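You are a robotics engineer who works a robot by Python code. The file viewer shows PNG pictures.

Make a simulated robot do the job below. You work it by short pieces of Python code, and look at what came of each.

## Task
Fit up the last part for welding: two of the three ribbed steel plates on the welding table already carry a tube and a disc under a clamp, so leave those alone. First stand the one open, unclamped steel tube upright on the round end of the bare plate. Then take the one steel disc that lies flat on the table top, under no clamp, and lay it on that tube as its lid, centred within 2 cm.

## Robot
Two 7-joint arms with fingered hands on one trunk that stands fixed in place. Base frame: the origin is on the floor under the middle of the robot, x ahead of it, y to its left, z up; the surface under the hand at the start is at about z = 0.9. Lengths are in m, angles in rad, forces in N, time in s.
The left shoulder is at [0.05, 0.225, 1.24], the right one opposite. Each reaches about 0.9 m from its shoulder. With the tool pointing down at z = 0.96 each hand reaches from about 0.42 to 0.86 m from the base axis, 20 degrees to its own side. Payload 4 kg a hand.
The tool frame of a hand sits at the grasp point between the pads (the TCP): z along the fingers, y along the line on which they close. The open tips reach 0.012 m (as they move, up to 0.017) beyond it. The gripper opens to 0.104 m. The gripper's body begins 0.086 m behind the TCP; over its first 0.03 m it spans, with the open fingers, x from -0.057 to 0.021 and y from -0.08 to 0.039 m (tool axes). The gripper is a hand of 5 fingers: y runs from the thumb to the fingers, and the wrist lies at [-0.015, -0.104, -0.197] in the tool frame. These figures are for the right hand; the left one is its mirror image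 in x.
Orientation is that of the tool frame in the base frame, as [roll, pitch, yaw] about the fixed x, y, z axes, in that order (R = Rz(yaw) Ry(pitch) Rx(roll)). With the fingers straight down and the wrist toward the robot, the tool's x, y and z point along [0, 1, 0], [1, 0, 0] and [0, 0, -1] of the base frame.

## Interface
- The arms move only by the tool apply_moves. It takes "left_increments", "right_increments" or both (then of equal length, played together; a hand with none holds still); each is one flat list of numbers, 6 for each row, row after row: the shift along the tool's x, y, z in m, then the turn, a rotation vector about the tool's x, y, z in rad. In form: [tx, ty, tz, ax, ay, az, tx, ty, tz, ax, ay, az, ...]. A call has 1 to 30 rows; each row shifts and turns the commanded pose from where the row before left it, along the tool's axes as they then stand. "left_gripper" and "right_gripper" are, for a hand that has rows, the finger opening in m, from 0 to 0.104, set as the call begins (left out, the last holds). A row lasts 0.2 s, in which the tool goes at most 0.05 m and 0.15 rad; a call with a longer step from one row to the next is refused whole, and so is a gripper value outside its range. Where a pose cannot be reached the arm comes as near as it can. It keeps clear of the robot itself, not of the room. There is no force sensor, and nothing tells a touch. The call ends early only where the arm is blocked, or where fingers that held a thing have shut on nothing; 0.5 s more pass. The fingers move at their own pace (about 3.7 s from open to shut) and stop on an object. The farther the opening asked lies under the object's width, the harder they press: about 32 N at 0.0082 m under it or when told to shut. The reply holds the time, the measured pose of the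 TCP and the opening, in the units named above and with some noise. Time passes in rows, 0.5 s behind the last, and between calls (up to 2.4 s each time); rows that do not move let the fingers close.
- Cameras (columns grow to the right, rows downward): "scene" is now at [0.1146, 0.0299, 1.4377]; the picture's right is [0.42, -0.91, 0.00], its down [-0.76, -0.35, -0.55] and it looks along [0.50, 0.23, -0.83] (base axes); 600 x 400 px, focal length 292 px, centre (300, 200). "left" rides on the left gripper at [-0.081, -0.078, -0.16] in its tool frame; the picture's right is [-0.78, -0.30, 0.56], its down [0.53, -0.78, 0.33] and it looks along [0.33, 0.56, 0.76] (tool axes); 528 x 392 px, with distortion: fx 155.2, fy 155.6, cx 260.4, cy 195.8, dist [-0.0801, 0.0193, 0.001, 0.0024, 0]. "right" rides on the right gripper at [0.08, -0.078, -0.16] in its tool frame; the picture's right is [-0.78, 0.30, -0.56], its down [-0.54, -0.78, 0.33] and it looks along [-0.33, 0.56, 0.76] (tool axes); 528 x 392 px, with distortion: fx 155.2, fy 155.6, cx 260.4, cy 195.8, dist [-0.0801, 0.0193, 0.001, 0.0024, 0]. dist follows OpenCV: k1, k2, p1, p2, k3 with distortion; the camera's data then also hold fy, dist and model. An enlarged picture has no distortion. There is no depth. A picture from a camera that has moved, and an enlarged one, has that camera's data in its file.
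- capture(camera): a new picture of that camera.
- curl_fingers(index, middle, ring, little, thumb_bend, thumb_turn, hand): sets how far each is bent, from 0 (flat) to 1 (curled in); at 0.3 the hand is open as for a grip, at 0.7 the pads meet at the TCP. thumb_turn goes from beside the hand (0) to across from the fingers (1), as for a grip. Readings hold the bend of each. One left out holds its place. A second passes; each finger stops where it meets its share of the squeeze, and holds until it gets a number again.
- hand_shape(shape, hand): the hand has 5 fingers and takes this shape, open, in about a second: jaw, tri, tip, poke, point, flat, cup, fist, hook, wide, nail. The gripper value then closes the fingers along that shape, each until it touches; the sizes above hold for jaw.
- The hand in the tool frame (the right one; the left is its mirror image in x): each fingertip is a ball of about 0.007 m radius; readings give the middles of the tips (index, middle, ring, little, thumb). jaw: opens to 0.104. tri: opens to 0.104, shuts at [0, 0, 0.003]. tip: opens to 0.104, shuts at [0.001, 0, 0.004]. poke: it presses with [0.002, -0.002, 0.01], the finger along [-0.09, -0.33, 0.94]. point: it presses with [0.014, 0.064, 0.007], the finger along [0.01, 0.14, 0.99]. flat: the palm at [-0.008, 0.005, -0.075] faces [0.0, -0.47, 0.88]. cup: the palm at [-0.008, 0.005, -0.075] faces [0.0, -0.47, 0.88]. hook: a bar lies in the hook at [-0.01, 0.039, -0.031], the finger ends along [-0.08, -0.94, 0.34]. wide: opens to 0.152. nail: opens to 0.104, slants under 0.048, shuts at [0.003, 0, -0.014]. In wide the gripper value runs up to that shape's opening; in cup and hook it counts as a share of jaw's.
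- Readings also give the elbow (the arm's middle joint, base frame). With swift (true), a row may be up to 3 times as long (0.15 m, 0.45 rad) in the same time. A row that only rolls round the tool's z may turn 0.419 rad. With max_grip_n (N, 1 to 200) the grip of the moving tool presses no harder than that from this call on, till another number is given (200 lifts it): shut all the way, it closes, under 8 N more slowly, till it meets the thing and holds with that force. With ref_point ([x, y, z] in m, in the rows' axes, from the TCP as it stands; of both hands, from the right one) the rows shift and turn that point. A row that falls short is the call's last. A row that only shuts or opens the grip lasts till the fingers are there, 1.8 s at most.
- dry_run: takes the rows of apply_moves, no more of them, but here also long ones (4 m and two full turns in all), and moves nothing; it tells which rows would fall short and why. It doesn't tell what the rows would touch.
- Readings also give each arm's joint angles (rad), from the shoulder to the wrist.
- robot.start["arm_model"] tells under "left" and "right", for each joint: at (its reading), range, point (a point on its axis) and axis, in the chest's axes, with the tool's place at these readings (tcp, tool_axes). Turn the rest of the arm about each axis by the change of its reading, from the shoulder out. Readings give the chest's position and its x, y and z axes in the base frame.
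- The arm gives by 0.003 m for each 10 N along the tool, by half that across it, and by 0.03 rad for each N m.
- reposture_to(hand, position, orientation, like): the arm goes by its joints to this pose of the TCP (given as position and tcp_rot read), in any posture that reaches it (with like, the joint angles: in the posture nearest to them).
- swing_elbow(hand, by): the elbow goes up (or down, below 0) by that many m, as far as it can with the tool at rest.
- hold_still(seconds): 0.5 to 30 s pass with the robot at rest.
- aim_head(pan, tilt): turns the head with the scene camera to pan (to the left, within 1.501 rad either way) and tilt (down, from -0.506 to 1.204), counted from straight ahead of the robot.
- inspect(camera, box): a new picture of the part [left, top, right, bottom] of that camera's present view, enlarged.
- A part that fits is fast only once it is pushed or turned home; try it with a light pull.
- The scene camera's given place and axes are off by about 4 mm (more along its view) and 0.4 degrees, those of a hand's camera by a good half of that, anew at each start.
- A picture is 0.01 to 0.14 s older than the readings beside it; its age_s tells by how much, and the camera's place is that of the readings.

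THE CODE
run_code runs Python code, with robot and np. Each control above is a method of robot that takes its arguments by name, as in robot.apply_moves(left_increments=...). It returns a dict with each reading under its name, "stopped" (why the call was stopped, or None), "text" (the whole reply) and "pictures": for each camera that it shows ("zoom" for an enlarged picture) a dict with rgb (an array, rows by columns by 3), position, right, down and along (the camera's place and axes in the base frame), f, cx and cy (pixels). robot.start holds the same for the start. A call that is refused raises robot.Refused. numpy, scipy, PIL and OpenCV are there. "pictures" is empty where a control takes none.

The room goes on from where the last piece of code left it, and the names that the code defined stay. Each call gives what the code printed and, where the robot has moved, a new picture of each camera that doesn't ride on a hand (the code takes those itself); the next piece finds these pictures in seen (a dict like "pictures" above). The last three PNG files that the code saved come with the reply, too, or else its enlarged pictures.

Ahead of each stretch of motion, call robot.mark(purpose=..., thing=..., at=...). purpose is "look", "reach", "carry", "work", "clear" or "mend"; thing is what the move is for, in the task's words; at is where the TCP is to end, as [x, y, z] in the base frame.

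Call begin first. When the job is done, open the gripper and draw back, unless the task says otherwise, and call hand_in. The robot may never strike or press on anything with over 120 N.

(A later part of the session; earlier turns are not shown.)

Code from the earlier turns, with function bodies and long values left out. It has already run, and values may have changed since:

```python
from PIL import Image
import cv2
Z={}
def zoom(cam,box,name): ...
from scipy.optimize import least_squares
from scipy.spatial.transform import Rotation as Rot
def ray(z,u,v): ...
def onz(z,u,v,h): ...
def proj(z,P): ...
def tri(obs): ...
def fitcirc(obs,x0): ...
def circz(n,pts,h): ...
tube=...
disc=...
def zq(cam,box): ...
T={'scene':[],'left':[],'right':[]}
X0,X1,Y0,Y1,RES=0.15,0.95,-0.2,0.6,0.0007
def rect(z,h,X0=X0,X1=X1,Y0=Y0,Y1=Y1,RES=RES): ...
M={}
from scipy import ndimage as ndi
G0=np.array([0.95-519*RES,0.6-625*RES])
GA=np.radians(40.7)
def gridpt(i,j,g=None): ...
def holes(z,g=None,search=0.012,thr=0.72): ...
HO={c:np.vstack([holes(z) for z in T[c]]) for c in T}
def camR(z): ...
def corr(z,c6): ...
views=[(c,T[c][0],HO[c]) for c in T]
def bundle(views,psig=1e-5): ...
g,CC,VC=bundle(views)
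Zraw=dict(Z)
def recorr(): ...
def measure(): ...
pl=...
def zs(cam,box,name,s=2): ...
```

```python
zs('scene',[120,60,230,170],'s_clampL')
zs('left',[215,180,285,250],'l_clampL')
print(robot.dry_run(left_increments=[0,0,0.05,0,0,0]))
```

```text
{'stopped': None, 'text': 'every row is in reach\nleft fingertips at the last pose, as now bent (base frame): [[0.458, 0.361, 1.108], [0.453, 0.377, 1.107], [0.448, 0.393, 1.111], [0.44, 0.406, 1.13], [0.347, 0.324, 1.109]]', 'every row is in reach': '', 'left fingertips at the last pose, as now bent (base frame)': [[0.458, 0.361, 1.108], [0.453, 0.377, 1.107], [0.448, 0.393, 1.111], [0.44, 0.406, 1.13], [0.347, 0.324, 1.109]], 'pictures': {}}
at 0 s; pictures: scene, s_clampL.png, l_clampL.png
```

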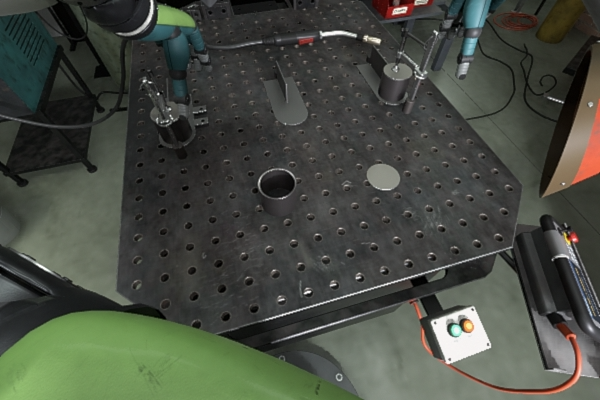

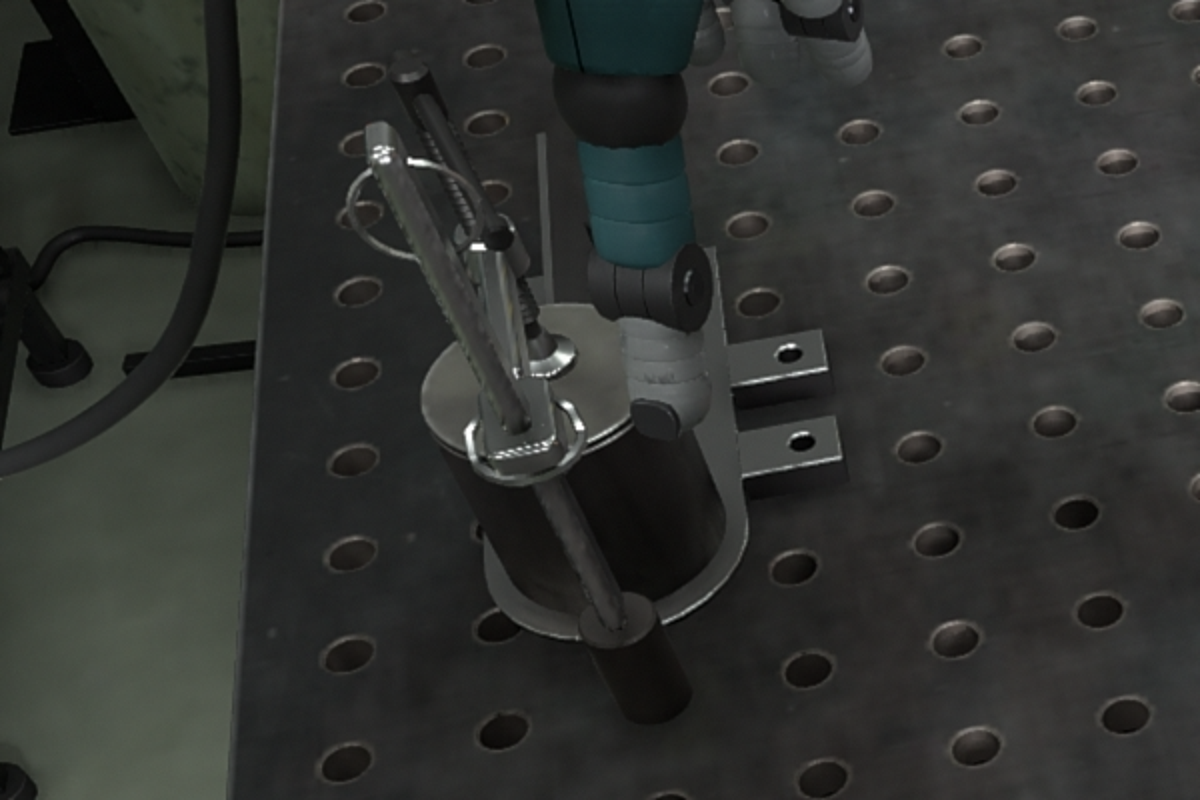

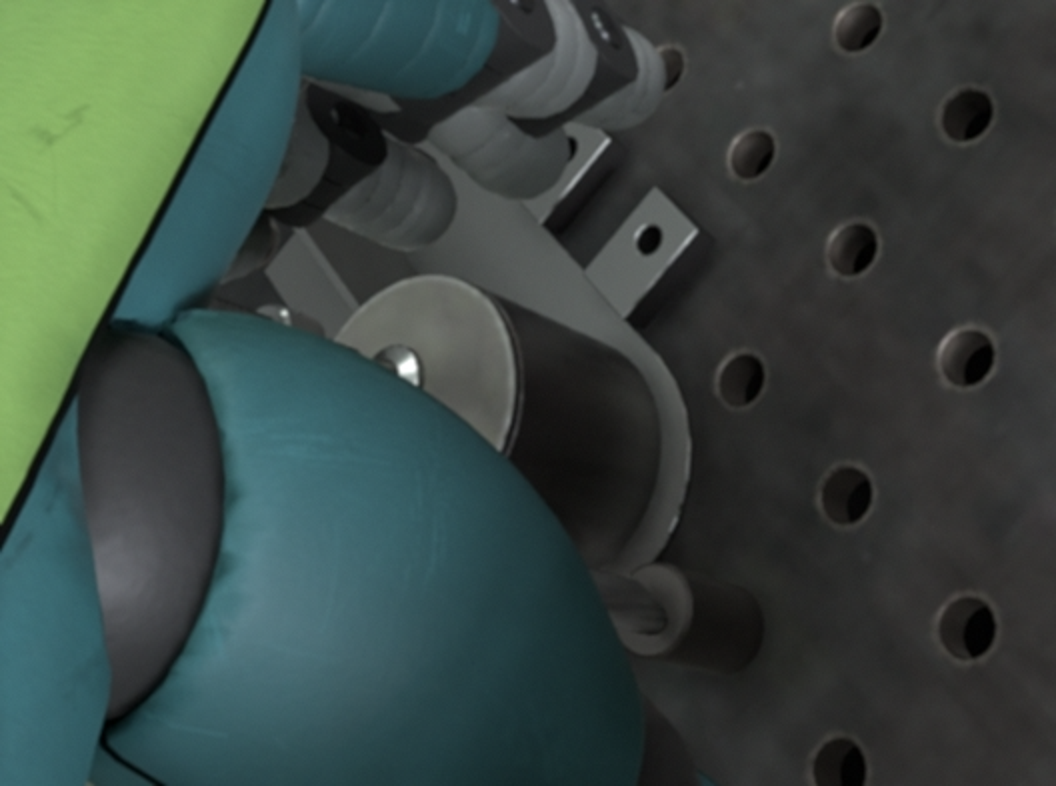

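```python
base=onz(Z['s_clampL'],657/2,700/2,g[3]);print('post base',base)
for h in np.arange(1.06,1.16,0.02): print(round(h,2),onz(Z['s_clampL'],380/2,140/2,h).round(3),onz(Z['s_clampL'],408/2,70/2,h).round(3))
AM=robot.start['arm_model'];CH=np.array([0,0,1.24])
def fk(hand,q):
    m=AM[hand];R=np.eye(3);t=np.zeros(3);pts=[]
    for k in range(7):
        p=np.array(m['point'][k]);a=np.array(m['axis'][k]);a/=np.linalg.norm(a)
        pts.append(R@p+t+CH)
        Rk=Rot.from_rotvec(a*(q[k]-m['at'][k])).as_matrix()
        t=t+R@(p-Rk@p);R=R@Rk
    return R@np.array(m['tcp'])+t+CH,R@np.array(m['tool_axes']).T,np.array(pts)
def Rh(deg): return Rot.from_euler('xyz',[np.pi,0,np.pi/2+np.radians(deg)]).as_matrix()
def ik(hand,P,R,q0):
    rg=np.array(AM[hand]['range'])
    def res(q):
        p,r,_=fk(hand,q);return np.r_[(p-P)*100,Rot.from_matrix(r.T@R).as_rotvec()*30,(q-q0)*0.1]
    s=least_squares(res,np.clip(q0,rg[:,0]+.02,rg[:,1]-.02),bounds=(rg[:,0]+.01,rg[:,1]-.01));return s.x,np.abs(s.fun[:6]).max()
np.set_printoptions(precision=4,suppress=True,linewidth=160)
for hd in [0,-15,-30,-45]:
    q=np.array(robot.start['left_joint angles']);print('heading',hd)
    for P in [(0.414,0.221,1.05),(0.414,0.221,0.95),(0.681,0.32,0.955),(0.574,0.034,0.92),(0.681,0.32,0.99)]:
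        q,e=ik('left',np.array(P),Rh(hd),q);pts=fk('left',q)[2]
        print(q.round(2),round(e,3),'elbow',pts[3].round(3),'wrist',pts[5].round(3))
```

```text
post base [0.43312945 0.49456628 0.90640994]
1.06 [0.488 0.574 1.06 ] [0.519 0.59  1.06 ]
1.08 [0.468 0.545 1.08 ] [0.498 0.561 1.08 ]
1.1 [0.448 0.516 1.1  ] [0.476 0.531 1.1  ]
1.12 [0.429 0.488 1.12 ] [0.455 0.502 1.12 ]
1.14 [0.409 0.459 1.14 ] [0.434 0.472 1.14 ]
heading 0
[-0.68  2.16  0.6   2.48  1.   -1.01  1.59] 0.0 elbow [0.19  0.51  1.388] wrist [0.31  0.236 1.247]
[-1.06  2.19  0.59  2.43  0.58 -1.02  1.82] 0.0 elbow [0.243 0.503 1.33 ] wrist [0.31  0.236 1.147]
[-1.14  2.52  0.51  1.4   1.51 -0.38  0.94] 0.003 elbow [0.322 0.42  1.345] wrist [0.577 0.335 1.152]
[-1.14  2.56  0.8   2.    0.87 -0.76  1.78] 7.409 elbow [0.328 0.407 1.352] wrist [0.438 0.155 1.167]
[-1.14  2.43  0.68  1.43  1.49 -0.53  0.84] 0.001 elbow [0.304 0.445 1.339] wrist [0.577 0.335 1.187]
heading -15
[-0.62  2.06  0.53  2.45  1.06 -0.83  1.23] 0.0 elbow [0.166 0.528 1.372] wrist [0.317 0.262 1.247]
[-1.03  2.08  0.58  2.4   0.59 -0.82  1.48] 0.0 elbow [0.212 0.526 1.317] wrist [0.317 0.262 1.147]
[-1.14  2.52  0.46  1.34  2.2  -0.27  0.05] 0.007 elbow [0.322 0.421 1.344] wrist [0.584 0.361 1.152]
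[-1.14  2.56  0.78  1.97  0.84 -0.61  1.58] 6.433 elbow [0.328 0.407 1.351] wrist [0.446 0.164 1.161]
[-1.14  2.42  0.65  1.36  1.94 -0.43  0.2 ] 0.003 elbow [0.303 0.447 1.338] wrist [0.584 0.362 1.187]
heading -30
[-0.58  2.01  0.47  2.39  1.25 -0.68  0.78] 0.0 elbow [0.15  0.538 1.361] wrist [0.331 0.286 1.247]
[-1.01  2.    0.57  2.34  0.76 -0.62  1.05] 0.001 elbow [0.191 0.539 1.308] wrist [0.331 0.286 1.147]
[-1.14  2.56  0.38  1.26 -0.11  0.36  2.21] 0.282 elbow [0.327 0.412 1.346] wrist [0.594 0.385 1.154]
[-1.14  2.56  0.75  1.94  0.88 -0.44  1.32] 5.682 elbow [0.328 0.407 1.351] wrist [0.457 0.173 1.157]
[-1.14  2.46  0.57  1.26  2.57 -0.46 -0.59] 0.005 elbow [0.31  0.438 1.34 ] wrist [0.598 0.385 1.187]
heading -45
[-0.63  1.95  0.53  2.31  1.57 -0.63  0.23] 0.001 elbow [0.145 0.546 1.342] wrist [0.351 0.305 1.247]
[-1.01  1.97  0.58  2.27  1.12 -0.47  0.48] 0.001 elbow [0.183 0.543 1.304] wrist [0.351 0.305 1.147]
[-1.14  2.48  0.5   1.27  2.85 -0.5  -1.04] 1.857 elbow [0.313 0.433 1.341] wrist [0.593 0.39  1.17 ]
[-1.14  2.56  0.73  1.89  1.12 -0.28  0.87] 5.226 elbow [0.328 0.407 1.351] wrist [0.471 0.183 1.155]
[-1.14  2.48  0.54  1.19  2.85 -0.6  -1.04] 0.785 elbow [0.313 0.433 1.342] wrist [0.607 0.399 1.194]
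at 0 s; pictures: none, as the robot has not moved
```

```python
def pose(r,hand='left'):
    return np.array(r[hand+'_position']),Rot.from_euler('xyz',r[hand+'_tcp_rot']).as_matrix()
CMD={h:pose(robot.start,h) for h in ['left','right']}
def rows_from(P,R,poses):
    out=[]
    for P2,R2 in poses:
        P2=np.asarray(P2,float)
        out+=list(R.T@(P2-P))+list(Rot.from_matrix(R.T@R2).as_rotvec());P,R=P2,R2
    return [float(v) for v in out]
for hd,hd2 in [(-15,-15),(-25,-25),(-35,-35),(-25,-50)]:
    R=Rh(hd);R2=Rh(hd2)
    ps=[((0.414,0.221,1.03),R),((0.414,0.221,0.95),R),((0.414,0.221,1.0),R),((0.681,0.32,1.0),R),((0.681,0.32,0.955),R),((0.681,0.32,1.02),R),((0.574,0.034,0.97),R2),((0.574,0.034,0.92),R2),((0.574,0.034,0.97),R2),((0.681,0.32,1.03),R2),((0.681,0.32,0.99),R2)]
    print(hd,hd2,robot.dry_run(left_increments=rows_from(*CMD['left'],ps))['text'])
```

```text
-15 -15 left hand would fall short: row 7, 8, 9, 10 (row 7: joint 1, 2 at its end (1 is at the shoulder); short by 0.111 m and 0.0 rad; another posture of the arm reaches the last pose)
left fingertips at the last pose, as now bent (base frame): [[0.736, 0.299, 0.987], [0.742, 0.315, 0.986], [0.747, 0.331, 0.99], [0.748, 0.346, 1.009], [0.625, 0.335, 0.988]]
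-25 -25 left hand would fall short: row 7, 8, 9, 10 (row 7: joint 1, 2 at its end (1 is at the shoulder); short by 0.104 m and 0.0 rad; another posture of the arm reaches the last pose)
left fingertips at the last pose, as now bent (base frame): [[0.732, 0.29, 0.987], [0.74, 0.305, 0.986], [0.748, 0.319, 0.99], [0.752, 0.334, 1.009], [0.628, 0.344, 0.988]]
-35 -35 left hand would fall short: row 5, 7, 8, 9, 10 (row 5: joint 1, 5 at its end (1 is at the shoulder); short by 0.021 m and 0.0 rad; another posture of the arm reaches the last pose)
left fingertips at the last pose, as now bent (base frame): [[0.726, 0.281, 0.987], [0.736, 0.295, 0.986], [0.747, 0.308, 0.99], [0.753, 0.322, 1.009], [0.633, 0.353, 0.988]]
-25 -50 left hand would fall short: row 7, 8, 9, 10, 11 (row 7: joint 1, 2 at its end (1 is at the shoulder); short by 0.1 m and 0.14 rad; another posture of the arm reaches the last pose)
left fingertips at the last pose, as now bent (base frame): [[0.714, 0.271, 0.987], [0.728, 0.281, 0.986], [0.742, 0.292, 0.99], [0.751, 0.303, 1.009], [0.644, 0.365, 0.988]]
at 0 s; pictures: scene
```

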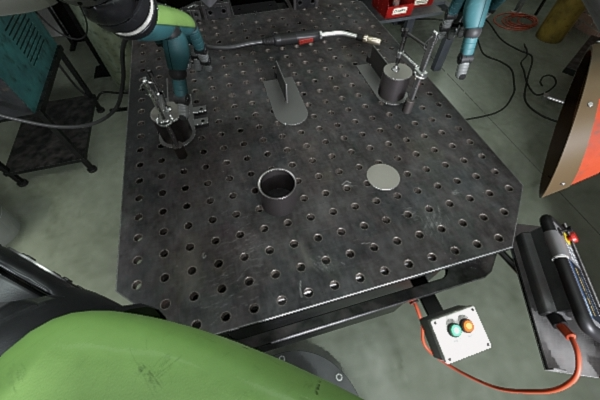

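```python
def ike(hand,P,R,q0,ez):
    rg=np.array(AM[hand]['range'])
    def res(q):
        p,r,pts=fk(hand,q);return np.r_[(p-P)*100,Rot.from_matrix(r.T@R).as_rotvec()*30,(pts[3][2]-ez)*30,(q-q0)*0.01]
    s=least_squares(res,np.clip(q0,rg[:,0]+.02,rg[:,1]-.02),bounds=(rg[:,0]+.01,rg[:,1]-.01));return s.x,np.abs(s.fun[:7]).max()
def segd(a,b,c,d,n=25):
    A=np.linspace(a,b,n)[:,None];B=np.linspace(c,d,n)[None];return np.linalg.norm(A-B,axis=2).min()
POST=(np.array([0.433,0.495,0.9]),np.array([0.433,0.495,1.12]))
def postd(pts): return min(segd(pts[3],pts[5],*POST),segd(pts[1],pts[3],*POST),segd(pts[4],pts[5],*POST),segd(pts[5],pts[6],*POST))
q0=np.array(robot.start['left_joint angles'])
for hd in [-10,-25]:
  for ez in [1.12,1.16,1.2,1.24]:
    q,e=ike('left',np.array([0.414,0.221,1.06]),Rh(hd),np.array([0.8,1.2,-0.5,2.4,1.2,-1,1]),ez)
    print('hd',hd,'ez',ez,q.round(2),round(e,3),fk('left',q)[2][3].round(3))
    print('   path',[fk('left',q0+(q-q0)*s)[0].round(3).tolist() for s in (0.25,.5,.75)])
    P0=np.array([0.414,0.221,1.06])
    for P in [(0.414,0.221,0.95),(0.681,0.32,0.955),(0.574,0.034,0.92),(0.681,0.32,0.99)]:
        md=9
        for s in np.linspace(0.2,1,5):
            q,e=ik('left',P0+(np.array(P)-P0)*s,Rh(hd),q);pts=fk('left',q)[2];md=min(md,postd(pts))
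        P0=np.array(P)
        print('    ',q.round(2),round(e,3),'elbow',pts[3].round(3),'post',round(md,3))
```

```text
hd -10 ez 1.12 [ 0.75  1.06 -0.57  2.46  0.98 -1.62  0.89] 0.0 [0.185 0.526 1.12 ]
   path [[0.396, 0.357, 1.126], [0.398, 0.335, 1.091], [0.406, 0.286, 1.068]]
     [ 0.46  1.09 -0.7   2.41  0.65 -1.35  0.9 ] 0.0 elbow [0.14  0.53  1.093] post 0.209
     [ 0.92  0.74 -0.73  1.37  0.91 -1.16  0.2 ] 0.0 elbow [0.271 0.451 1.089] post 0.081
     [ 0.82  0.36 -0.96  1.74  0.41 -1.47  0.81] 0.0 elbow [0.302 0.332 1.021] post 0.11
     [ 0.95  0.73 -0.69  1.39  0.91 -1.24  0.19] 0.0 elbow [0.278 0.45  1.098] post 0.081
hd -10 ez 1.16 [ 0.93  1.16 -0.79  2.46  1.01 -1.51  0.96] 0.0 [0.181 0.54  1.16 ]
   path [[0.396, 0.356, 1.127], [0.399, 0.332, 1.093], [0.408, 0.283, 1.07]]
     [ 0.67  1.17 -0.94  2.41  0.66 -1.27  1.  ] 0.0 elbow [0.152 0.542 1.129] post 0.213
     [ 1.02  0.8  -0.92  1.37  1.   -1.08  0.26] 0.0 elbow [0.272 0.466 1.116] post 0.072
     [ 0.93  0.42 -1.11  1.74  0.5  -1.41  0.92] 0.0 elbow [0.317 0.35  1.051] post 0.099
     [ 1.05  0.8  -0.87  1.39  1.   -1.16  0.25] 0.0 elbow [0.277 0.466 1.124] post 0.075
hd -10 ez 1.2 [ 1.2   1.23 -1.09  2.46  1.04 -1.4   1.02] 0.0 [0.177 0.549 1.2  ]
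   path [[0.397, 0.356, 1.127], [0.401, 0.328, 1.094], [0.41, 0.277, 1.072]]
     [ 0.95  1.23 -1.26  2.41  0.66 -1.2   1.1 ] 0.0 elbow [0.164 0.548 1.166] post 0.209
     [ 1.17  0.87 -1.2   1.37  1.11 -0.96  0.34] 0.0 elbow [0.275 0.479 1.154] post 0.07
     [ 1.09  0.47 -1.32  1.74  0.6  -1.33  1.07] 0.0 elbow [0.337 0.367 1.096] post 0.091
     [ 1.2   0.87 -1.14  1.39  1.12 -1.05  0.32] 0.0 elbow [0.277 0.48  1.161] post 0.079
hd -10 ez 1.24 [ 1.56  1.27 -1.48  2.46  1.06 -1.29  1.09] 0.0 [0.174 0.553 1.24 ]
   path [[0.397, 0.355, 1.127], [0.404, 0.321, 1.093], [0.412, 0.266, 1.072]]
     [ 1.31  1.24 -1.65  2.41  0.66 -1.12  1.21] 0.0 elbow [0.177 0.55  1.204] post 0.206
     [ 1.41  0.89 -1.57  1.36  1.25 -0.82  0.42] 0.0 elbow [0.282 0.485 1.202] post 0.084
     [ 1.32  0.49 -1.61  1.74  0.71 -1.2   1.25] 0.0 elbow [0.357 0.373 1.16 ] post 0.1
     [ 1.43  0.9  -1.5   1.39  1.26 -0.9   0.39] 0.0 elbow [0.28  0.488 1.208] post 0.097
hd -25 ez 1.12 [ 0.66  1.1  -0.46  2.41  1.13 -1.47  0.58] 0.0 [0.166 0.533 1.12 ]
   path [[0.397, 0.352, 1.128], [0.399, 0.33, 1.096], [0.407, 0.284, 1.071]]
     [ 0.36  1.12 -0.57  2.36  0.83 -1.2   0.56] 0.0 elbow [0.124 0.535 1.094] post 0.209
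     [ 0.91  0.71 -0.65  1.27  1.07 -1.17 -0.19] 0.0 elbow [0.276 0.444 1.085] post 0.073
     [ 0.78  0.38 -0.88  1.73  0.55 -1.36  0.49] 0.0 elbow [0.292 0.339 1.014] post 0.103
     [ 0.95  0.7  -0.6   1.3   1.06 -1.26 -0.18] 0.0 elbow [0.282 0.442 1.093] post 0.073
hd -25 ez 1.16 [ 0.83  1.21 -0.68  2.41  1.16 -1.35  0.63] 0.0 [0.16  0.548 1.16 ]
   path [[0.398, 0.351, 1.129], [0.401, 0.328, 1.097], [0.408, 0.281, 1.073]]
     [ 0.57  1.21 -0.81  2.36  0.83 -1.1   0.65] 0.0 elbow [0.135 0.548 1.133] post 0.207
     [ 0.99  0.77 -0.82  1.27  1.18 -1.09 -0.15] 0.0 elbow [0.275 0.459 1.109] post 0.064
     [ 0.88  0.44 -1.02  1.73  0.62 -1.3   0.6 ] 0.0 elbow [0.306 0.359 1.041] post 0.092
     [ 1.02  0.77 -0.77  1.3   1.16 -1.18 -0.14] 0.0 elbow [0.28  0.458 1.116] post 0.066
hd -25 ez 1.2 [ 1.12  1.29 -1.01  2.41  1.19 -1.23  0.68] 0.0 [0.156 0.557 1.2  ]
   path [[0.398, 0.351, 1.129], [0.402, 0.325, 1.098], [0.41, 0.277, 1.075]]
     [ 0.87  1.28 -1.16  2.36  0.83 -1.01  0.75] 0.0 elbow [0.146 0.555 1.17 ] post 0.203
     [ 1.14  0.84 -1.1   1.27  1.32 -0.97 -0.1 ] 0.0 elbow [0.277 0.475 1.145] post 0.06
     [ 1.04  0.51 -1.24  1.73  0.71 -1.19  0.74] 0.0 elbow [0.325 0.379 1.087] post 0.082
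     [ 1.16  0.84 -1.03  1.3   1.3  -1.06 -0.09] 0.0 elbow [0.279 0.475 1.151] post 0.068
hd -25 ez 1.24 [ 1.55  1.33 -1.48  2.41  1.2  -1.11  0.73] 0.0 [0.153 0.56  1.24 ]
   path [[0.398, 0.352, 1.128], [0.404, 0.32, 1.097], [0.412, 0.267, 1.075]]
     [ 1.31  1.3  -1.64  2.36  0.81 -0.92  0.85] 0.0 elbow [0.159 0.557 1.21 ] post 0.202
     [ 1.38  0.89 -1.53  1.27  1.53 -0.8  -0.06] 0.0 elbow [0.283 0.484 1.197] post 0.074
     [ 1.3   0.55 -1.58  1.73  0.81 -1.02  0.93] 0.0 elbow [0.348 0.39  1.158] post 0.091
     [ 1.39  0.9  -1.43  1.3   1.49 -0.89 -0.05] 0.0 elbow [0.281 0.486 1.2  ] post 0.087
at 0 s; pictures: none, as the robot has not moved
```

```python
for hd in [-5,-12]:
  for ez in [1.27,1.29,1.31,1.33]:
    q,e=ike('left',np.array([0.414,0.221,1.05]),Rh(hd),np.array([1.9,1.2,-1.9,2.4,1.1,-1.2,1]),ez)
    print('hd',hd,'ez',ez,q.round(2),round(e,3),fk('left',q)[2][3].round(3))
    print('   path',[fk('left',q0+(q-q0)*s)[0].round(3).tolist() for s in (0.25,.5,.75)])
    P0=np.array([0.414,0.221,1.05])
    for P in [(0.414,0.221,0.96),(0.681,0.32,0.965),(0.574,0.034,0.92),(0.681,0.32,0.99)]:
        md=9
        for s in np.linspace(0.2,1,5):
            q,e=ik('left',P0+(np.array(P)-P0)*s,Rh(hd),q);pts=fk('left',q)[2];md=min(md,postd(pts))
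        P0=np.array(P)
        print('    ',q.round(2),round(e,3),'elbow',pts[3].round(3),'post',round(md,3))
```

```text
hd -5 ez 1.27 [ 1.83  1.23 -1.82  2.47  1.01 -1.26  1.26] 0.0 [0.182 0.548 1.27 ]
   path [[0.398, 0.354, 1.121], [0.407, 0.31, 1.085], [0.414, 0.251, 1.064]]
     [ 1.61  1.2  -1.95  2.43  0.66 -1.15  1.39] 0.0 elbow [0.196 0.544 1.239] post 0.209
     [ 1.62  0.87 -1.88  1.39  1.28 -0.74  0.62] 0.0 elbow [0.289 0.481 1.245] post 0.111
     [ 1.5   0.45 -1.84  1.74  0.78 -1.14  1.47] 0.0 elbow [0.373 0.359 1.212] post 0.126
     [ 1.62  0.89 -1.81  1.41  1.29 -0.81  0.59] 0.0 elbow [0.285 0.485 1.247] post 0.12
hd -5 ez 1.29 [ 1.99  1.21 -2.    2.47  1.01 -1.21  1.3 ] 0.0 [0.182 0.546 1.29 ]
   path [[0.399, 0.351, 1.12], [0.409, 0.301, 1.085], [0.415, 0.239, 1.064]]
     [ 1.76  1.17 -2.12  2.43  0.66 -1.11  1.45] 0.0 elbow [0.202 0.54  1.259] post 0.211
     [ 1.72  0.85 -2.04  1.39  1.34 -0.67  0.65] 0.0 elbow [0.294 0.476 1.266] post 0.123
     [ 1.59  0.42 -1.95  1.74  0.82 -1.08  1.54] 0.0 elbow [0.377 0.351 1.239] post 0.139
     [ 1.71  0.87 -1.95  1.41  1.34 -0.75  0.61] 0.0 elbow [0.288 0.481 1.267] post 0.131
hd -5 ez 1.31 [ 2.13  1.18 -2.16  2.47  1.01 -1.15  1.33] 0.0 [0.181 0.542 1.31 ]
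   path [[0.401, 0.347, 1.119], [0.412, 0.289, 1.084], [0.416, 0.226, 1.064]]
     [ 1.88  1.13 -2.26  2.43  0.65 -1.07  1.51] 0.0 elbow [0.209 0.535 1.278] post 0.214
     [ 1.79  0.82 -2.17  1.39  1.4  -0.61  0.67] 0.0 elbow [0.298 0.469 1.285] post 0.133
     [ 1.66  0.39 -2.04  1.74  0.85 -1.02  1.6 ] 0.0 elbow [0.38  0.342 1.26 ] post 0.151
     [ 1.79  0.85 -2.07  1.41  1.39 -0.69  0.63] 0.0 elbow [0.291 0.476 1.283] post 0.14
hd -5 ez 1.33 [ 2.26  1.14 -2.3   2.47  1.02 -1.1   1.37] 0.0 [0.181 0.537 1.33 ]
   path [[0.402, 0.343, 1.117], [0.415, 0.277, 1.084], [0.417, 0.212, 1.065]]
     [ 1.98  1.09 -2.37  2.43  0.64 -1.03  1.57] 0.0 elbow [0.215 0.529 1.296] post 0.218
     [ 1.85  0.79 -2.28  1.39  1.45 -0.56  0.68] 0.0 elbow [0.302 0.462 1.3  ] post 0.142
     [ 1.71  0.36 -2.11  1.74  0.87 -0.98  1.65] 0.0 elbow [0.381 0.333 1.276] post 0.161
     [ 1.84  0.83 -2.17  1.41  1.44 -0.65  0.64] 0.0 elbow [0.293 0.471 1.296] post 0.147
hd -12 ez 1.27 [ 1.86  1.27 -1.86  2.46  1.05 -1.16  1.11] 0.0 [0.169 0.553 1.27 ]
   path [[0.399, 0.353, 1.123], [0.408, 0.31, 1.088], [0.415, 0.251, 1.066]]
     [ 1.64  1.23 -1.98  2.42  0.7  -1.04  1.25] 0.0 elbow [0.184 0.549 1.242] post 0.21
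     [ 1.62  0.88 -1.89  1.36  1.42 -0.69  0.4 ] 0.0 elbow [0.288 0.482 1.246] post 0.108
     [ 1.5   0.48 -1.85  1.74  0.8  -1.05  1.35] 0.0 elbow [0.369 0.368 1.213] post 0.123
     [ 1.61  0.9  -1.79  1.38  1.41 -0.77  0.37] 0.0 elbow [0.284 0.486 1.245] post 0.116
hd -12 ez 1.29 [ 2.04  1.24 -2.05  2.46  1.05 -1.11  1.14] 0.0 [0.169 0.551 1.29 ]
   path [[0.4, 0.35, 1.121], [0.41, 0.3, 1.087], [0.416, 0.239, 1.066]]
     [ 1.8   1.2  -2.16  2.42  0.68 -1.    1.31] 0.0 elbow [0.191 0.545 1.262] post 0.212
     [ 1.72  0.85 -2.05  1.36  1.49 -0.62  0.41] 0.0 elbow [0.293 0.477 1.267] post 0.119
     [ 1.59  0.45 -1.96  1.74  0.83 -0.98  1.42] 0.0 elbow [0.373 0.36  1.24 ] post 0.136
     [ 1.7   0.88 -1.93  1.38  1.47 -0.71  0.39] 0.0 elbow [0.286 0.483 1.264] post 0.126
hd -12 ez 1.31 [ 2.19  1.21 -2.22  2.46  1.05 -1.05  1.18] 0.0 [0.169 0.547 1.31 ]
   path [[0.402, 0.346, 1.12], [0.413, 0.289, 1.086], [0.417, 0.226, 1.066]]
     [ 1.93  1.16 -2.3   2.42  0.67 -0.96  1.37] 0.0 elbow [0.197 0.54  1.281] post 0.215
     [ 1.79  0.82 -2.17  1.36  1.56 -0.56  0.41] 0.0 elbow [0.297 0.47  1.284] post 0.129
     [ 1.66  0.42 -2.04  1.74  0.85 -0.93  1.48] 0.0 elbow [0.376 0.352 1.259] post 0.147
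     [ 1.76  0.86 -2.04  1.38  1.52 -0.67  0.39] 0.0 elbow [0.289 0.479 1.277] post 0.133
hd -12 ez 1.33 [ 2.31  1.17 -2.36  2.46  1.05 -1.    1.21] 0.0 [0.169 0.542 1.33 ]
   path [[0.403, 0.342, 1.118], [0.416, 0.275, 1.085], [0.418, 0.212, 1.066]]
     [ 2.02  1.12 -2.42  2.42  0.65 -0.92  1.42] 0.0 elbow [0.203 0.535 1.298] post 0.217
     [ 1.84  0.8  -2.27  1.36  1.62 -0.52  0.41] 0.0 elbow [0.3   0.464 1.296] post 0.136
     [ 1.7   0.4  -2.1   1.74  0.86 -0.9   1.52] 0.0 elbow [0.378 0.345 1.273] post 0.156
     [ 1.81  0.85 -2.12  1.38  1.56 -0.63  0.39] 0.0 elbow [0.29  0.476 1.287] post 0.139
at 0 s; pictures: none, as the robot has not moved
```

```python
HD=-10;R0=Rh(HD)
TUBE=np.array([0.4138,0.2211]);OFF=R0@np.array([0.0015,0,0])
Pt=np.array([*TUBE,0.963])-OFF
Pa=Pt.copy();Pa[2]=1.035
q,e=ike('left',Pa,R0,np.array([1.9,1.2,-1.9,2.4,1.1,-1.2,1]),1.30);print(q,e)
def show(r,h='left'):
    global last
    last=r
    P,R=pose(r,h)
    print('t',r['clock'],'stopped',r['stopped'],'pos',P,'dpos',P-CMD[h][0],'drot',Rot.from_matrix(CMD[h][1].T@R).as_rotvec(),'open',r[h+'_opening'])
    print(' bend',r[h+'_bend'],'tips',r[h+'_fingertips']);print(' q',r[h+'_joint angles'],'elbow',r[h+'_elbow'])
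robot.mark(purpose='reach',thing='open steel tube',at=Pt.tolist())
r=robot.hand_shape(shape='tri',hand='left');show(r)
r=robot.reposture_to(hand='left',position=Pa.tolist(),orientation=[np.pi,0,np.pi/2+np.radians(HD)],like=q.tolist())
CMD['left']=(Pa,R0);show(r)
def cap(c,s=2):
    p=robot.capture(camera=c)['pictures'][c];im=Image.fromarray(p['rgb']);im.resize((im.width*s,im.height*s),Image.LANCZOS).save(c+'.png');return p
cap('left');
```

```text
[ 2.0916  1.206  -2.1742  2.4624  0.9753 -1.0801  1.2458] 1.4195767727986919e-05
t 0.9 stopped None pos [0.4013 0.3455 1.1614] dpos [0. 0. 0.] drot [0. 0. 0.] open 0.1023
 bend [0.31, 0.3, 0.92, 0.92, 0.3, 0.97] tips [[-0.0075, 0.0583, 0.0025], [0.0096, 0.0585, 0.004], [0.0249, -0.0076, -0.0502], [0.0358, -0.0095, -0.0554], [0.0004, -0.0591, 0.0023]]
 q [-0.056, 1.822, 0.407, 2.374, 1.381, -1.415, 1.274] elbow [0.0731, 0.562, 1.3369]
t 5.4 stopped None pos [0.4132 0.2203 1.035 ] dpos [-0.0003  0.0007  0.    ] drot [-0.0026 -0.      0.0003] open 0.1023
 bend [0.31, 0.3, 0.95, 0.96, 0.3, 0.97] tips [[-0.0075, 0.0583, 0.0025], [0.0096, 0.0585, 0.004], [0.0251, -0.0066, -0.0558], [0.0357, -0.0092, -0.0609], [-0.0002, -0.0603, 0.0016]]
 q [2.012, 1.225, -2.089, 2.463, 0.97, -1.107, 1.227] elbow [0.1753, 0.55, 1.2922]
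at 5 s; pictures: scene, left.png
```

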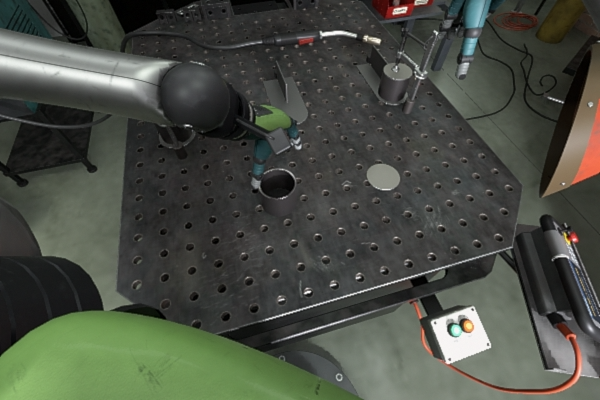

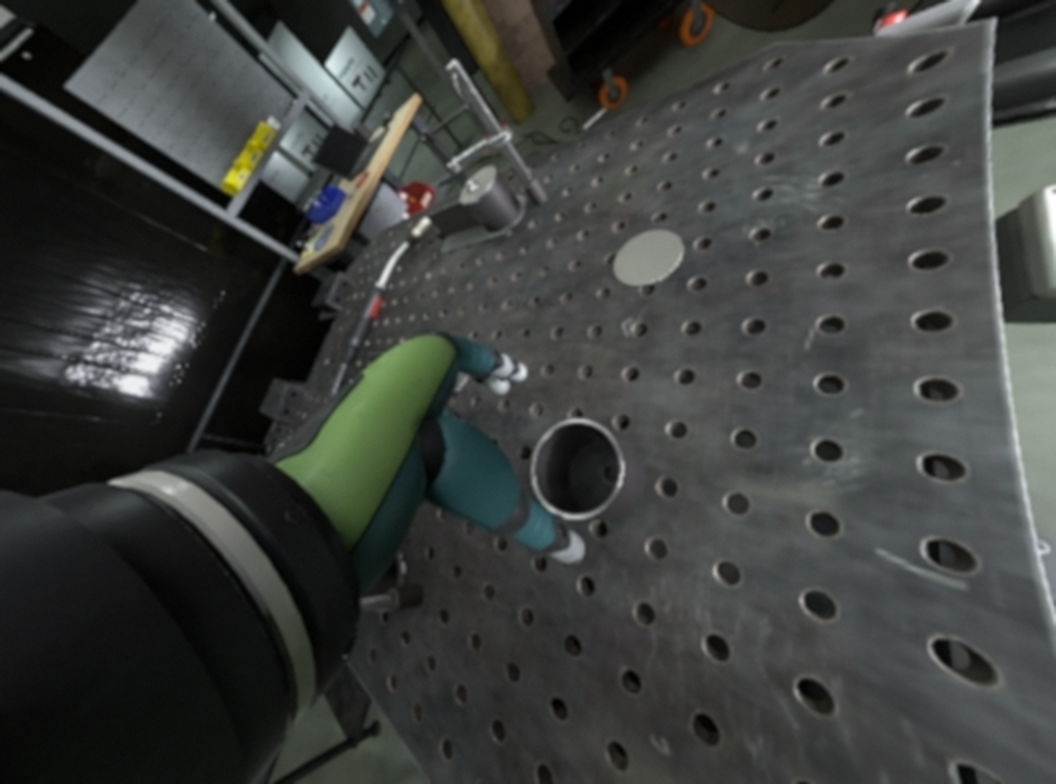

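```python
def addview(c,boxes):
    zl=[zq(c,b) for b in boxes];h=np.vstack([holes(z,g,search=0.008) for z in zl]);print(len(h),'holes')
    views.append((c,zl[0],h));return len(views)-1
v=addview('left',[[300,100,420,190],[300,190,420,280],[400,90,520,180],[400,180,520,270],[280,270,400,360],[380,260,500,350]])
g,CC,VC=bundle(views);bundle(views,1e-2);
VI={n:'slr'.index(n[0]) for n in Zraw}
def recorr():
    for n in Zraw: Z[n]=corr(Zraw[n],VC[VI[n]])
def zv(cam,box,name,v,s=2):
    zs(cam,box,name,s);VI[name]=v;Z[name]=corr(Zraw[name],VC[v])
recorr();measure()
def circle(c,r,n=72): 
    a=np.linspace(0,2*np.pi,n,endpoint=False);return np.array(c)+np.stack([r*np.cos(a),r*np.sin(a),0*a],1)
def overlay(name,pts=(),balls=(),s=2):
    z=Z[name];im=cv2.resize(z['rgb'],None,fx=s,fy=s,interpolation=cv2.INTER_CUBIC)
    pts=list(pts)
    for B in balls:
        d=B-z['position'];d/=np.linalg.norm(d);a=np.cross(d,[0.3,0.5,0.1]);a/=np.linalg.norm(a);b=np.cross(d,a)
        pts+=[B+0.007*(a*np.cos(t)+b*np.sin(t)) for t in np.linspace(0,2*np.pi,24)]+[B]
    for P in pts:
        u,v_=proj(z,P)*s;cv2.circle(im,(int(u),int(v_)),1,(255,0,0),-1)
    Image.fromarray(im).save(name+'.png')
def tipsW(r,h='left'):
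    P,R=pose(r,h);return P+np.array(r[h+'_fingertips'])@R.T
tc=fitcirc(tube,[0.4,0.2,0.97,0.035])[0]
zv('left',[225,165,335,290],'l_t2',v);overlay('l_t2',circle(tc[:3],tc[3]),tipsW(last)[[0,1,4]])
zv('scene',[235,125,325,215],'s_t2',0);overlay('s_t2',circle(tc[:3],tc[3]),tipsW(last)[[0,1,4]])
```

```text
27 holes
grid [0.5853 0.1656 0.7083 0.9061 0.05  ] sd [0.0011 0.0011 0.0022 0.0016 0.    ] res [0.0001 0.0002 0.0002 0.0001]
scene [-0.0024 -0.002  -0.0007  0.002  -0.0019  0.0019]
left [-0.0021  0.0002  0.0002  0.0023 -0.0012 -0.0006]
right [-0.0007  0.0012  0.0027  0.002  -0.0001  0.0003]
grid [0.5855 0.1656 0.7083 0.9058 0.05  ] sd [0.0017 0.0011 0.0022 0.0025 0.0002] res [0.0001 0.0002 0.0002 0.0001]
scene [-0.0024 -0.002  -0.0007  0.002  -0.0019  0.0019]
left [-0.0021  0.0002  0.0002  0.0023 -0.0012 -0.0006]
right [-0.0006  0.0012  0.0028  0.002  -0.0001  0.0003]
rib top front (array([0.7151, 0.3505, 0.9672]), [np.float64(0.0003), np.float64(0.0002), np.float64(0.0001)])
rib top back (array([0.8019, 0.4248, 0.9682]), [np.float64(0.0001), np.float64(0.0003), np.float64(0.0003)])
rib bot front (array([0.7159, 0.3515, 0.9087]), [np.float64(0.0006), np.float64(0.0008), np.float64(0.0005)])
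corner L (array([0.7727, 0.4594, 0.9097]), [np.float64(0.0006), np.float64(0.0003), np.float64(0.0004)])
corner R (array([0.8314, 0.3914, 0.9093]), [np.float64(0.0003), np.float64(0.0004), np.float64(0.0004)])
tube (array([0.4136, 0.2221, 0.9725, 0.0381]), np.float64(0.0008))
disc (array([0.5736, 0.0351, 0.9088, 0.0376]), np.float64(0.0009))
round end (array([0.6807, 0.3213, 0.9093, 0.0448]), np.float64(0.0008))
at 5 s; pictures: l_t2.png, s_t2.png
```

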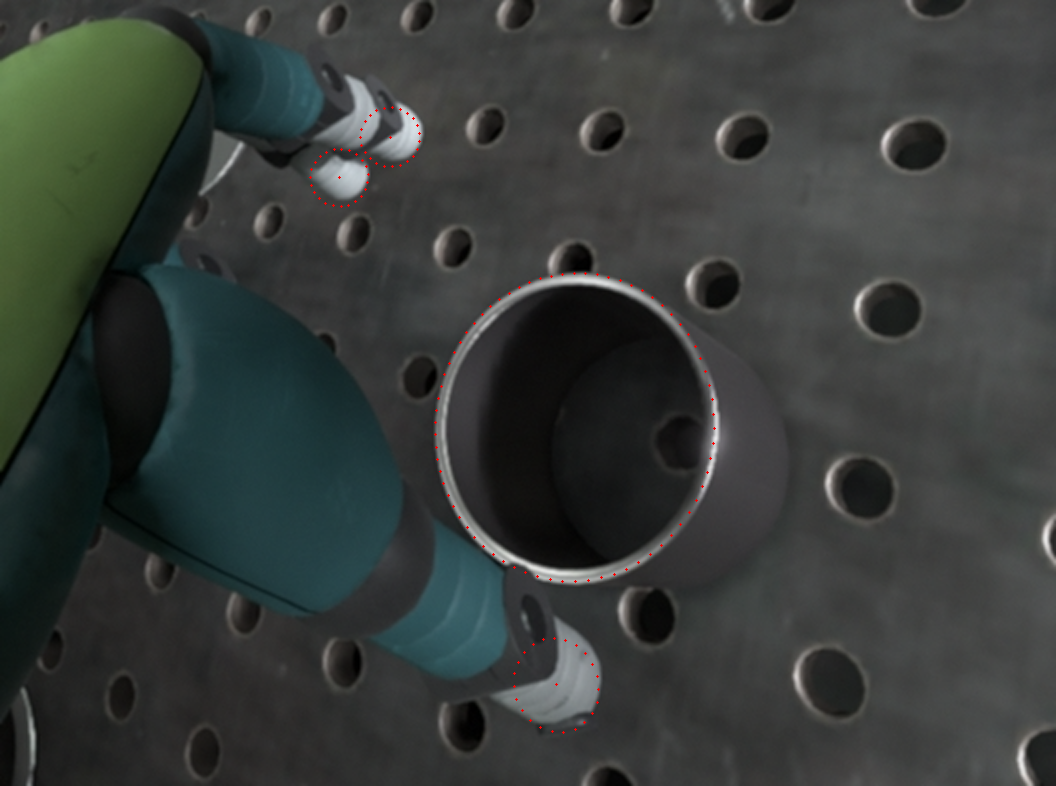

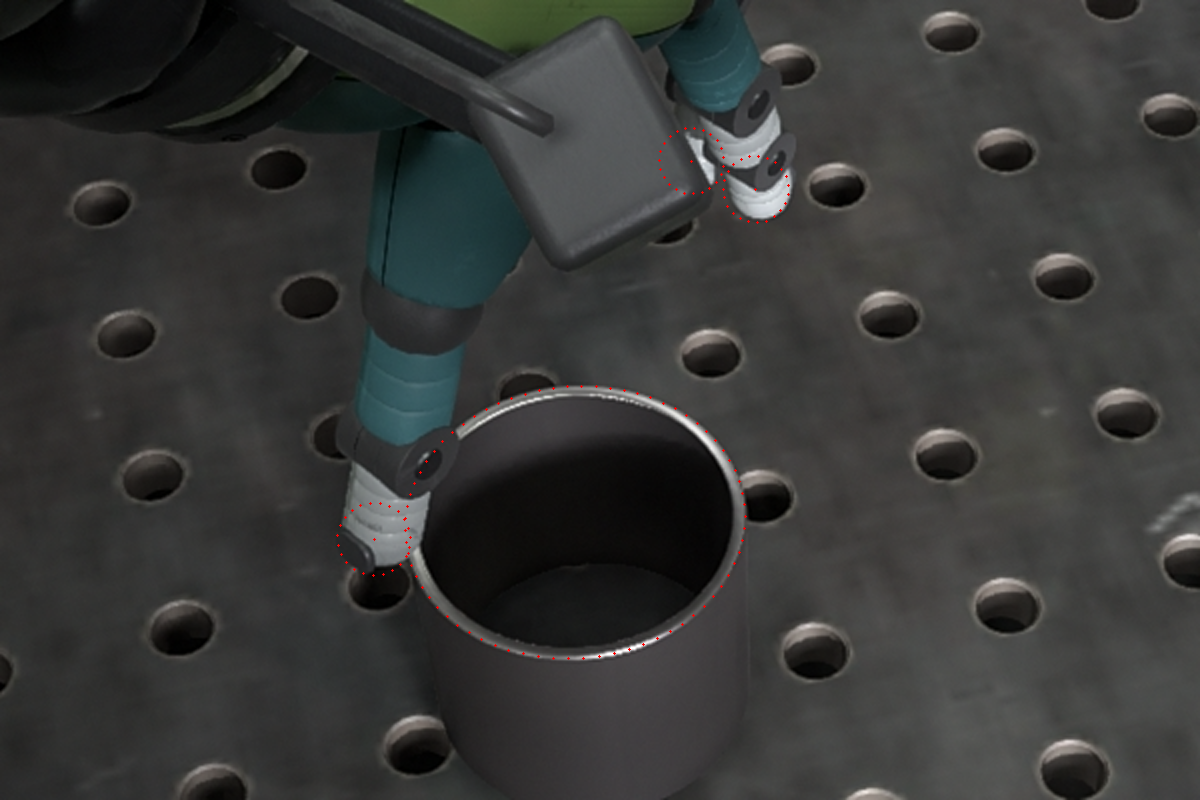

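```python
from scipy.spatial.transform import Slerp
def ease(n): 
    t=np.arange(1,n+1)/n;return 0.5-0.5*np.cos(np.pi*t)
def line(P,n,R=None,h='left',start=None):
    P0,Ra=start or CMD[h];R=Ra if R is None else R
    sl=Slerp([0,1],Rot.from_matrix([Ra,R]))
    return [(P0+(np.asarray(P)-P0)*s,sl(min(s,1)).as_matrix()) for s in ease(n)]
def go(poses,grip=None,force=None,h='left',dry=False):
    kw={h+'_increments':rows_from(*CMD[h],poses)}
    if dry: print(robot.dry_run(**kw)['text']);return
    if grip is not None: kw[h+'_gripper']=grip
    if force is not None: kw['max_grip_n']=force
    r=robot.apply_moves(**kw);CMD[h]=(np.array(poses[-1][0],float),poses[-1][1]);show(r,h)
    if r['stopped']: print(r['text'])
    return r
TUBE=tc[:2];Pt=np.array([*TUBE,0.965])-R0@np.array([0.001,0,0])
r=go(line(Pt,6),grip=0.096)
if not r['stopped']:
    r=go([CMD['left']]*2,grip=0.06,force=20)
print(r['text'])
v=addview('left',[[300,100,420,190],[300,190,420,280],[400,90,520,180],[400,180,520,270],[280,270,400,360],[380,260,500,350]])
g,CC,VC=bundle(views);recorr()
zv('left',[215,165,325,290],'l_t2',v);overlay('l_t2',circle(tc[:3],tc[3]),tipsW(last)[[0,1,4]])
zv('scene',[235,140,325,230],'s_t2',0);overlay('s_t2',circle(tc[:3],tc[3]),tipsW(last)[[0,1,4]])
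```

```text
t 7.1 stopped None pos [0.4147 0.2218 0.9661] dpos [0.0013 0.0007 0.0011] drot [-0.0046 -0.002   0.0013] open 0.0945
 bend [0.34, 0.33, 0.95, 0.96, 0.35, 0.98] tips [[-0.0087, 0.0542, 0.0044], [0.0087, 0.0569, 0.0046], [0.0251, -0.0066, -0.0558], [0.0357, -0.008, -0.0598], [0.0007, -0.0563, 0.0022]]
 q [1.801, 1.204, -2.145, 2.426, 0.686, -1.026, 1.34] elbow [0.1903, 0.5446, 1.2602]
t 8.5 stopped None pos [0.4139 0.2221 0.9665] dpos [0.0005 0.001  0.0015] drot [-0.0026 -0.      0.0013] open 0.06
 bend [0.47, 0.47, 0.95, 0.96, 0.48, 1.0] tips [[-0.009, 0.0364, 0.004], [0.0095, 0.0368, 0.0034], [0.0252, -0.007, -0.0554], [0.0364, -0.0093, -0.0612], [0.0006, -0.0371, 0.0035]]
 q [1.805, 1.203, -2.145, 2.426, 0.693, -1.03, 1.337] elbow [0.1904, 0.5461, 1.2611]
clock: 8.5
left_position: [0.4139, 0.2221, 0.9665]
left_tcp_rot: [3.139, 0.0, 1.395]
left_opening: 0.06
left_shape: tri
left_bend: [0.47, 0.47, 0.95, 0.96, 0.48, 1.0]
left_fingertips: [[-0.009, 0.0364, 0.004], [0.0095, 0.0368, 0.0034], [0.0252, -0.007, -0.0554], [0.0364, -0.0093, -0.0612], [0.0006, -0.0371, 0.0035]]
left_joint angles: [1.805, 1.203, -2.145, 2.426, 0.693, -1.03, 1.337]
left_elbow: [0.1904, 0.5461, 1.2611]
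right_position: [0.6422, -0.0019, 1.1771]
right_tcp_rot: [-3.141, -0.001, 1.937]
right_opening: 0.104
right_shape: jaw
right_bend: [0.3, 0.3, 0.3, 0.3, 0.3, 0.97]
right_fingertips: [[0.0055, 0.0582, 0.0027], [-0.0113, 0.0586, 0.0035], [-0.0284, 0.0587, 0.0003], [-0.0432, 0.0573, -0.0193], [-0.0003, -0.0593, 0.0019]]
right_joint angles: [1.447, 0.237, -0.965, 1.403, 0.93, -1.583, 0.581]
right_elbow: [0.3943, -0.2887, 1.209]
left joints allow a turn about the tool's z of: [4.014, -1.745]
chest position: [0.0001, -0.0003, 1.2398]
chest axes: [[1.0, 0.0, 0.0], [0.0, 1.0, 0.0], [0.0, 0.0, 1.0]]
head pan, tilt: [0.433, 0.986]
16 holes
grid [0.5845 0.1654 0.7088 0.9062 0.05  ] sd [0.001  0.0011 0.0022 0.0016 0.    ] res [0.0001 0.0002 0.0002 0.0001 0.0003]
scene [-0.0024 -0.0014 -0.0012  0.002  -0.0022  0.0015]
left [-0.0024  0.0008 -0.0007  0.0024 -0.0016 -0.0007]
right [-0.0009  0.0017  0.0022  0.0022 -0.0003 -0.    ]
at 8 s; pictures: scene, l_t2.png, s_t2.png
```

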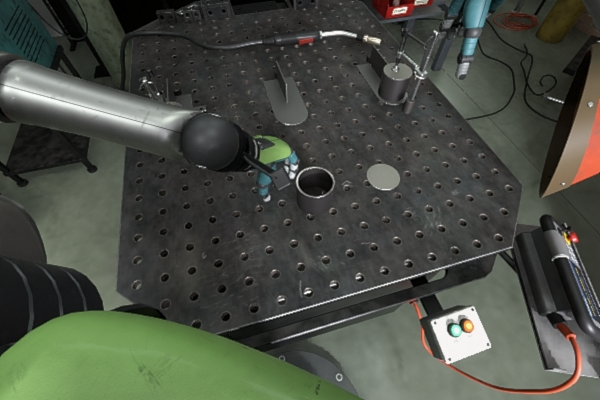

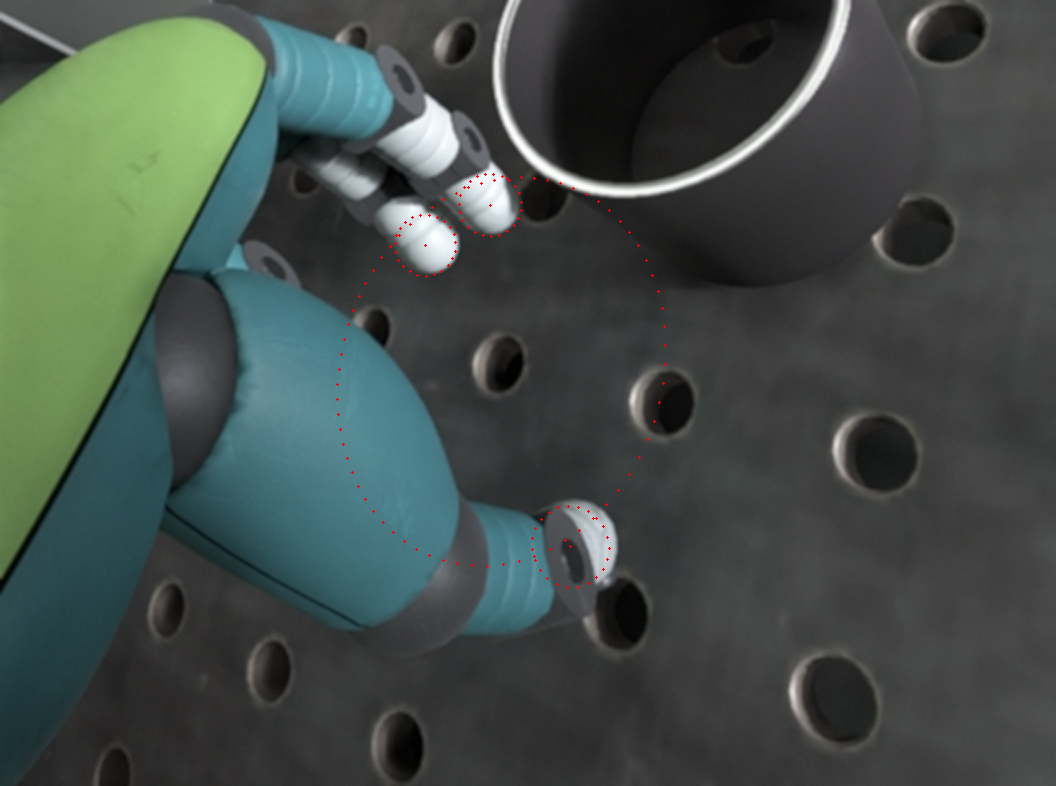

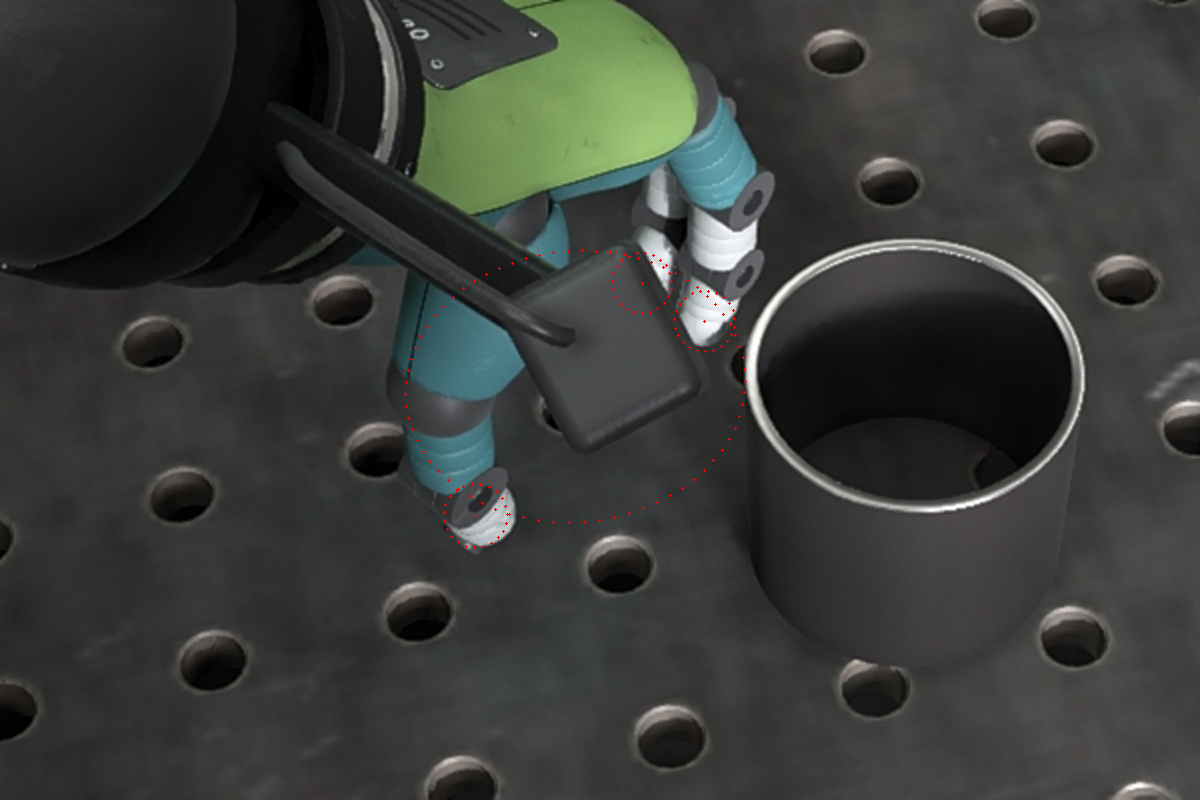

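```python
zv('left',[255,115,355,225],'l_t3',v)
zv('scene',[280,155,350,215],'s_t3',0)
cap('right');
print(circz('s_t2',[(746/2,370/2),(1086/2,378/2),(915/2,238/2),(915/2,513/2),(800/2,273/2),(1035/2,475/2)],0.9725))
```

```text
(array([0.4484, 0.154 , 0.0385]), np.float64(0.0003))
at 8 s; pictures: l_t3.png, s_t3.png, right.png
```

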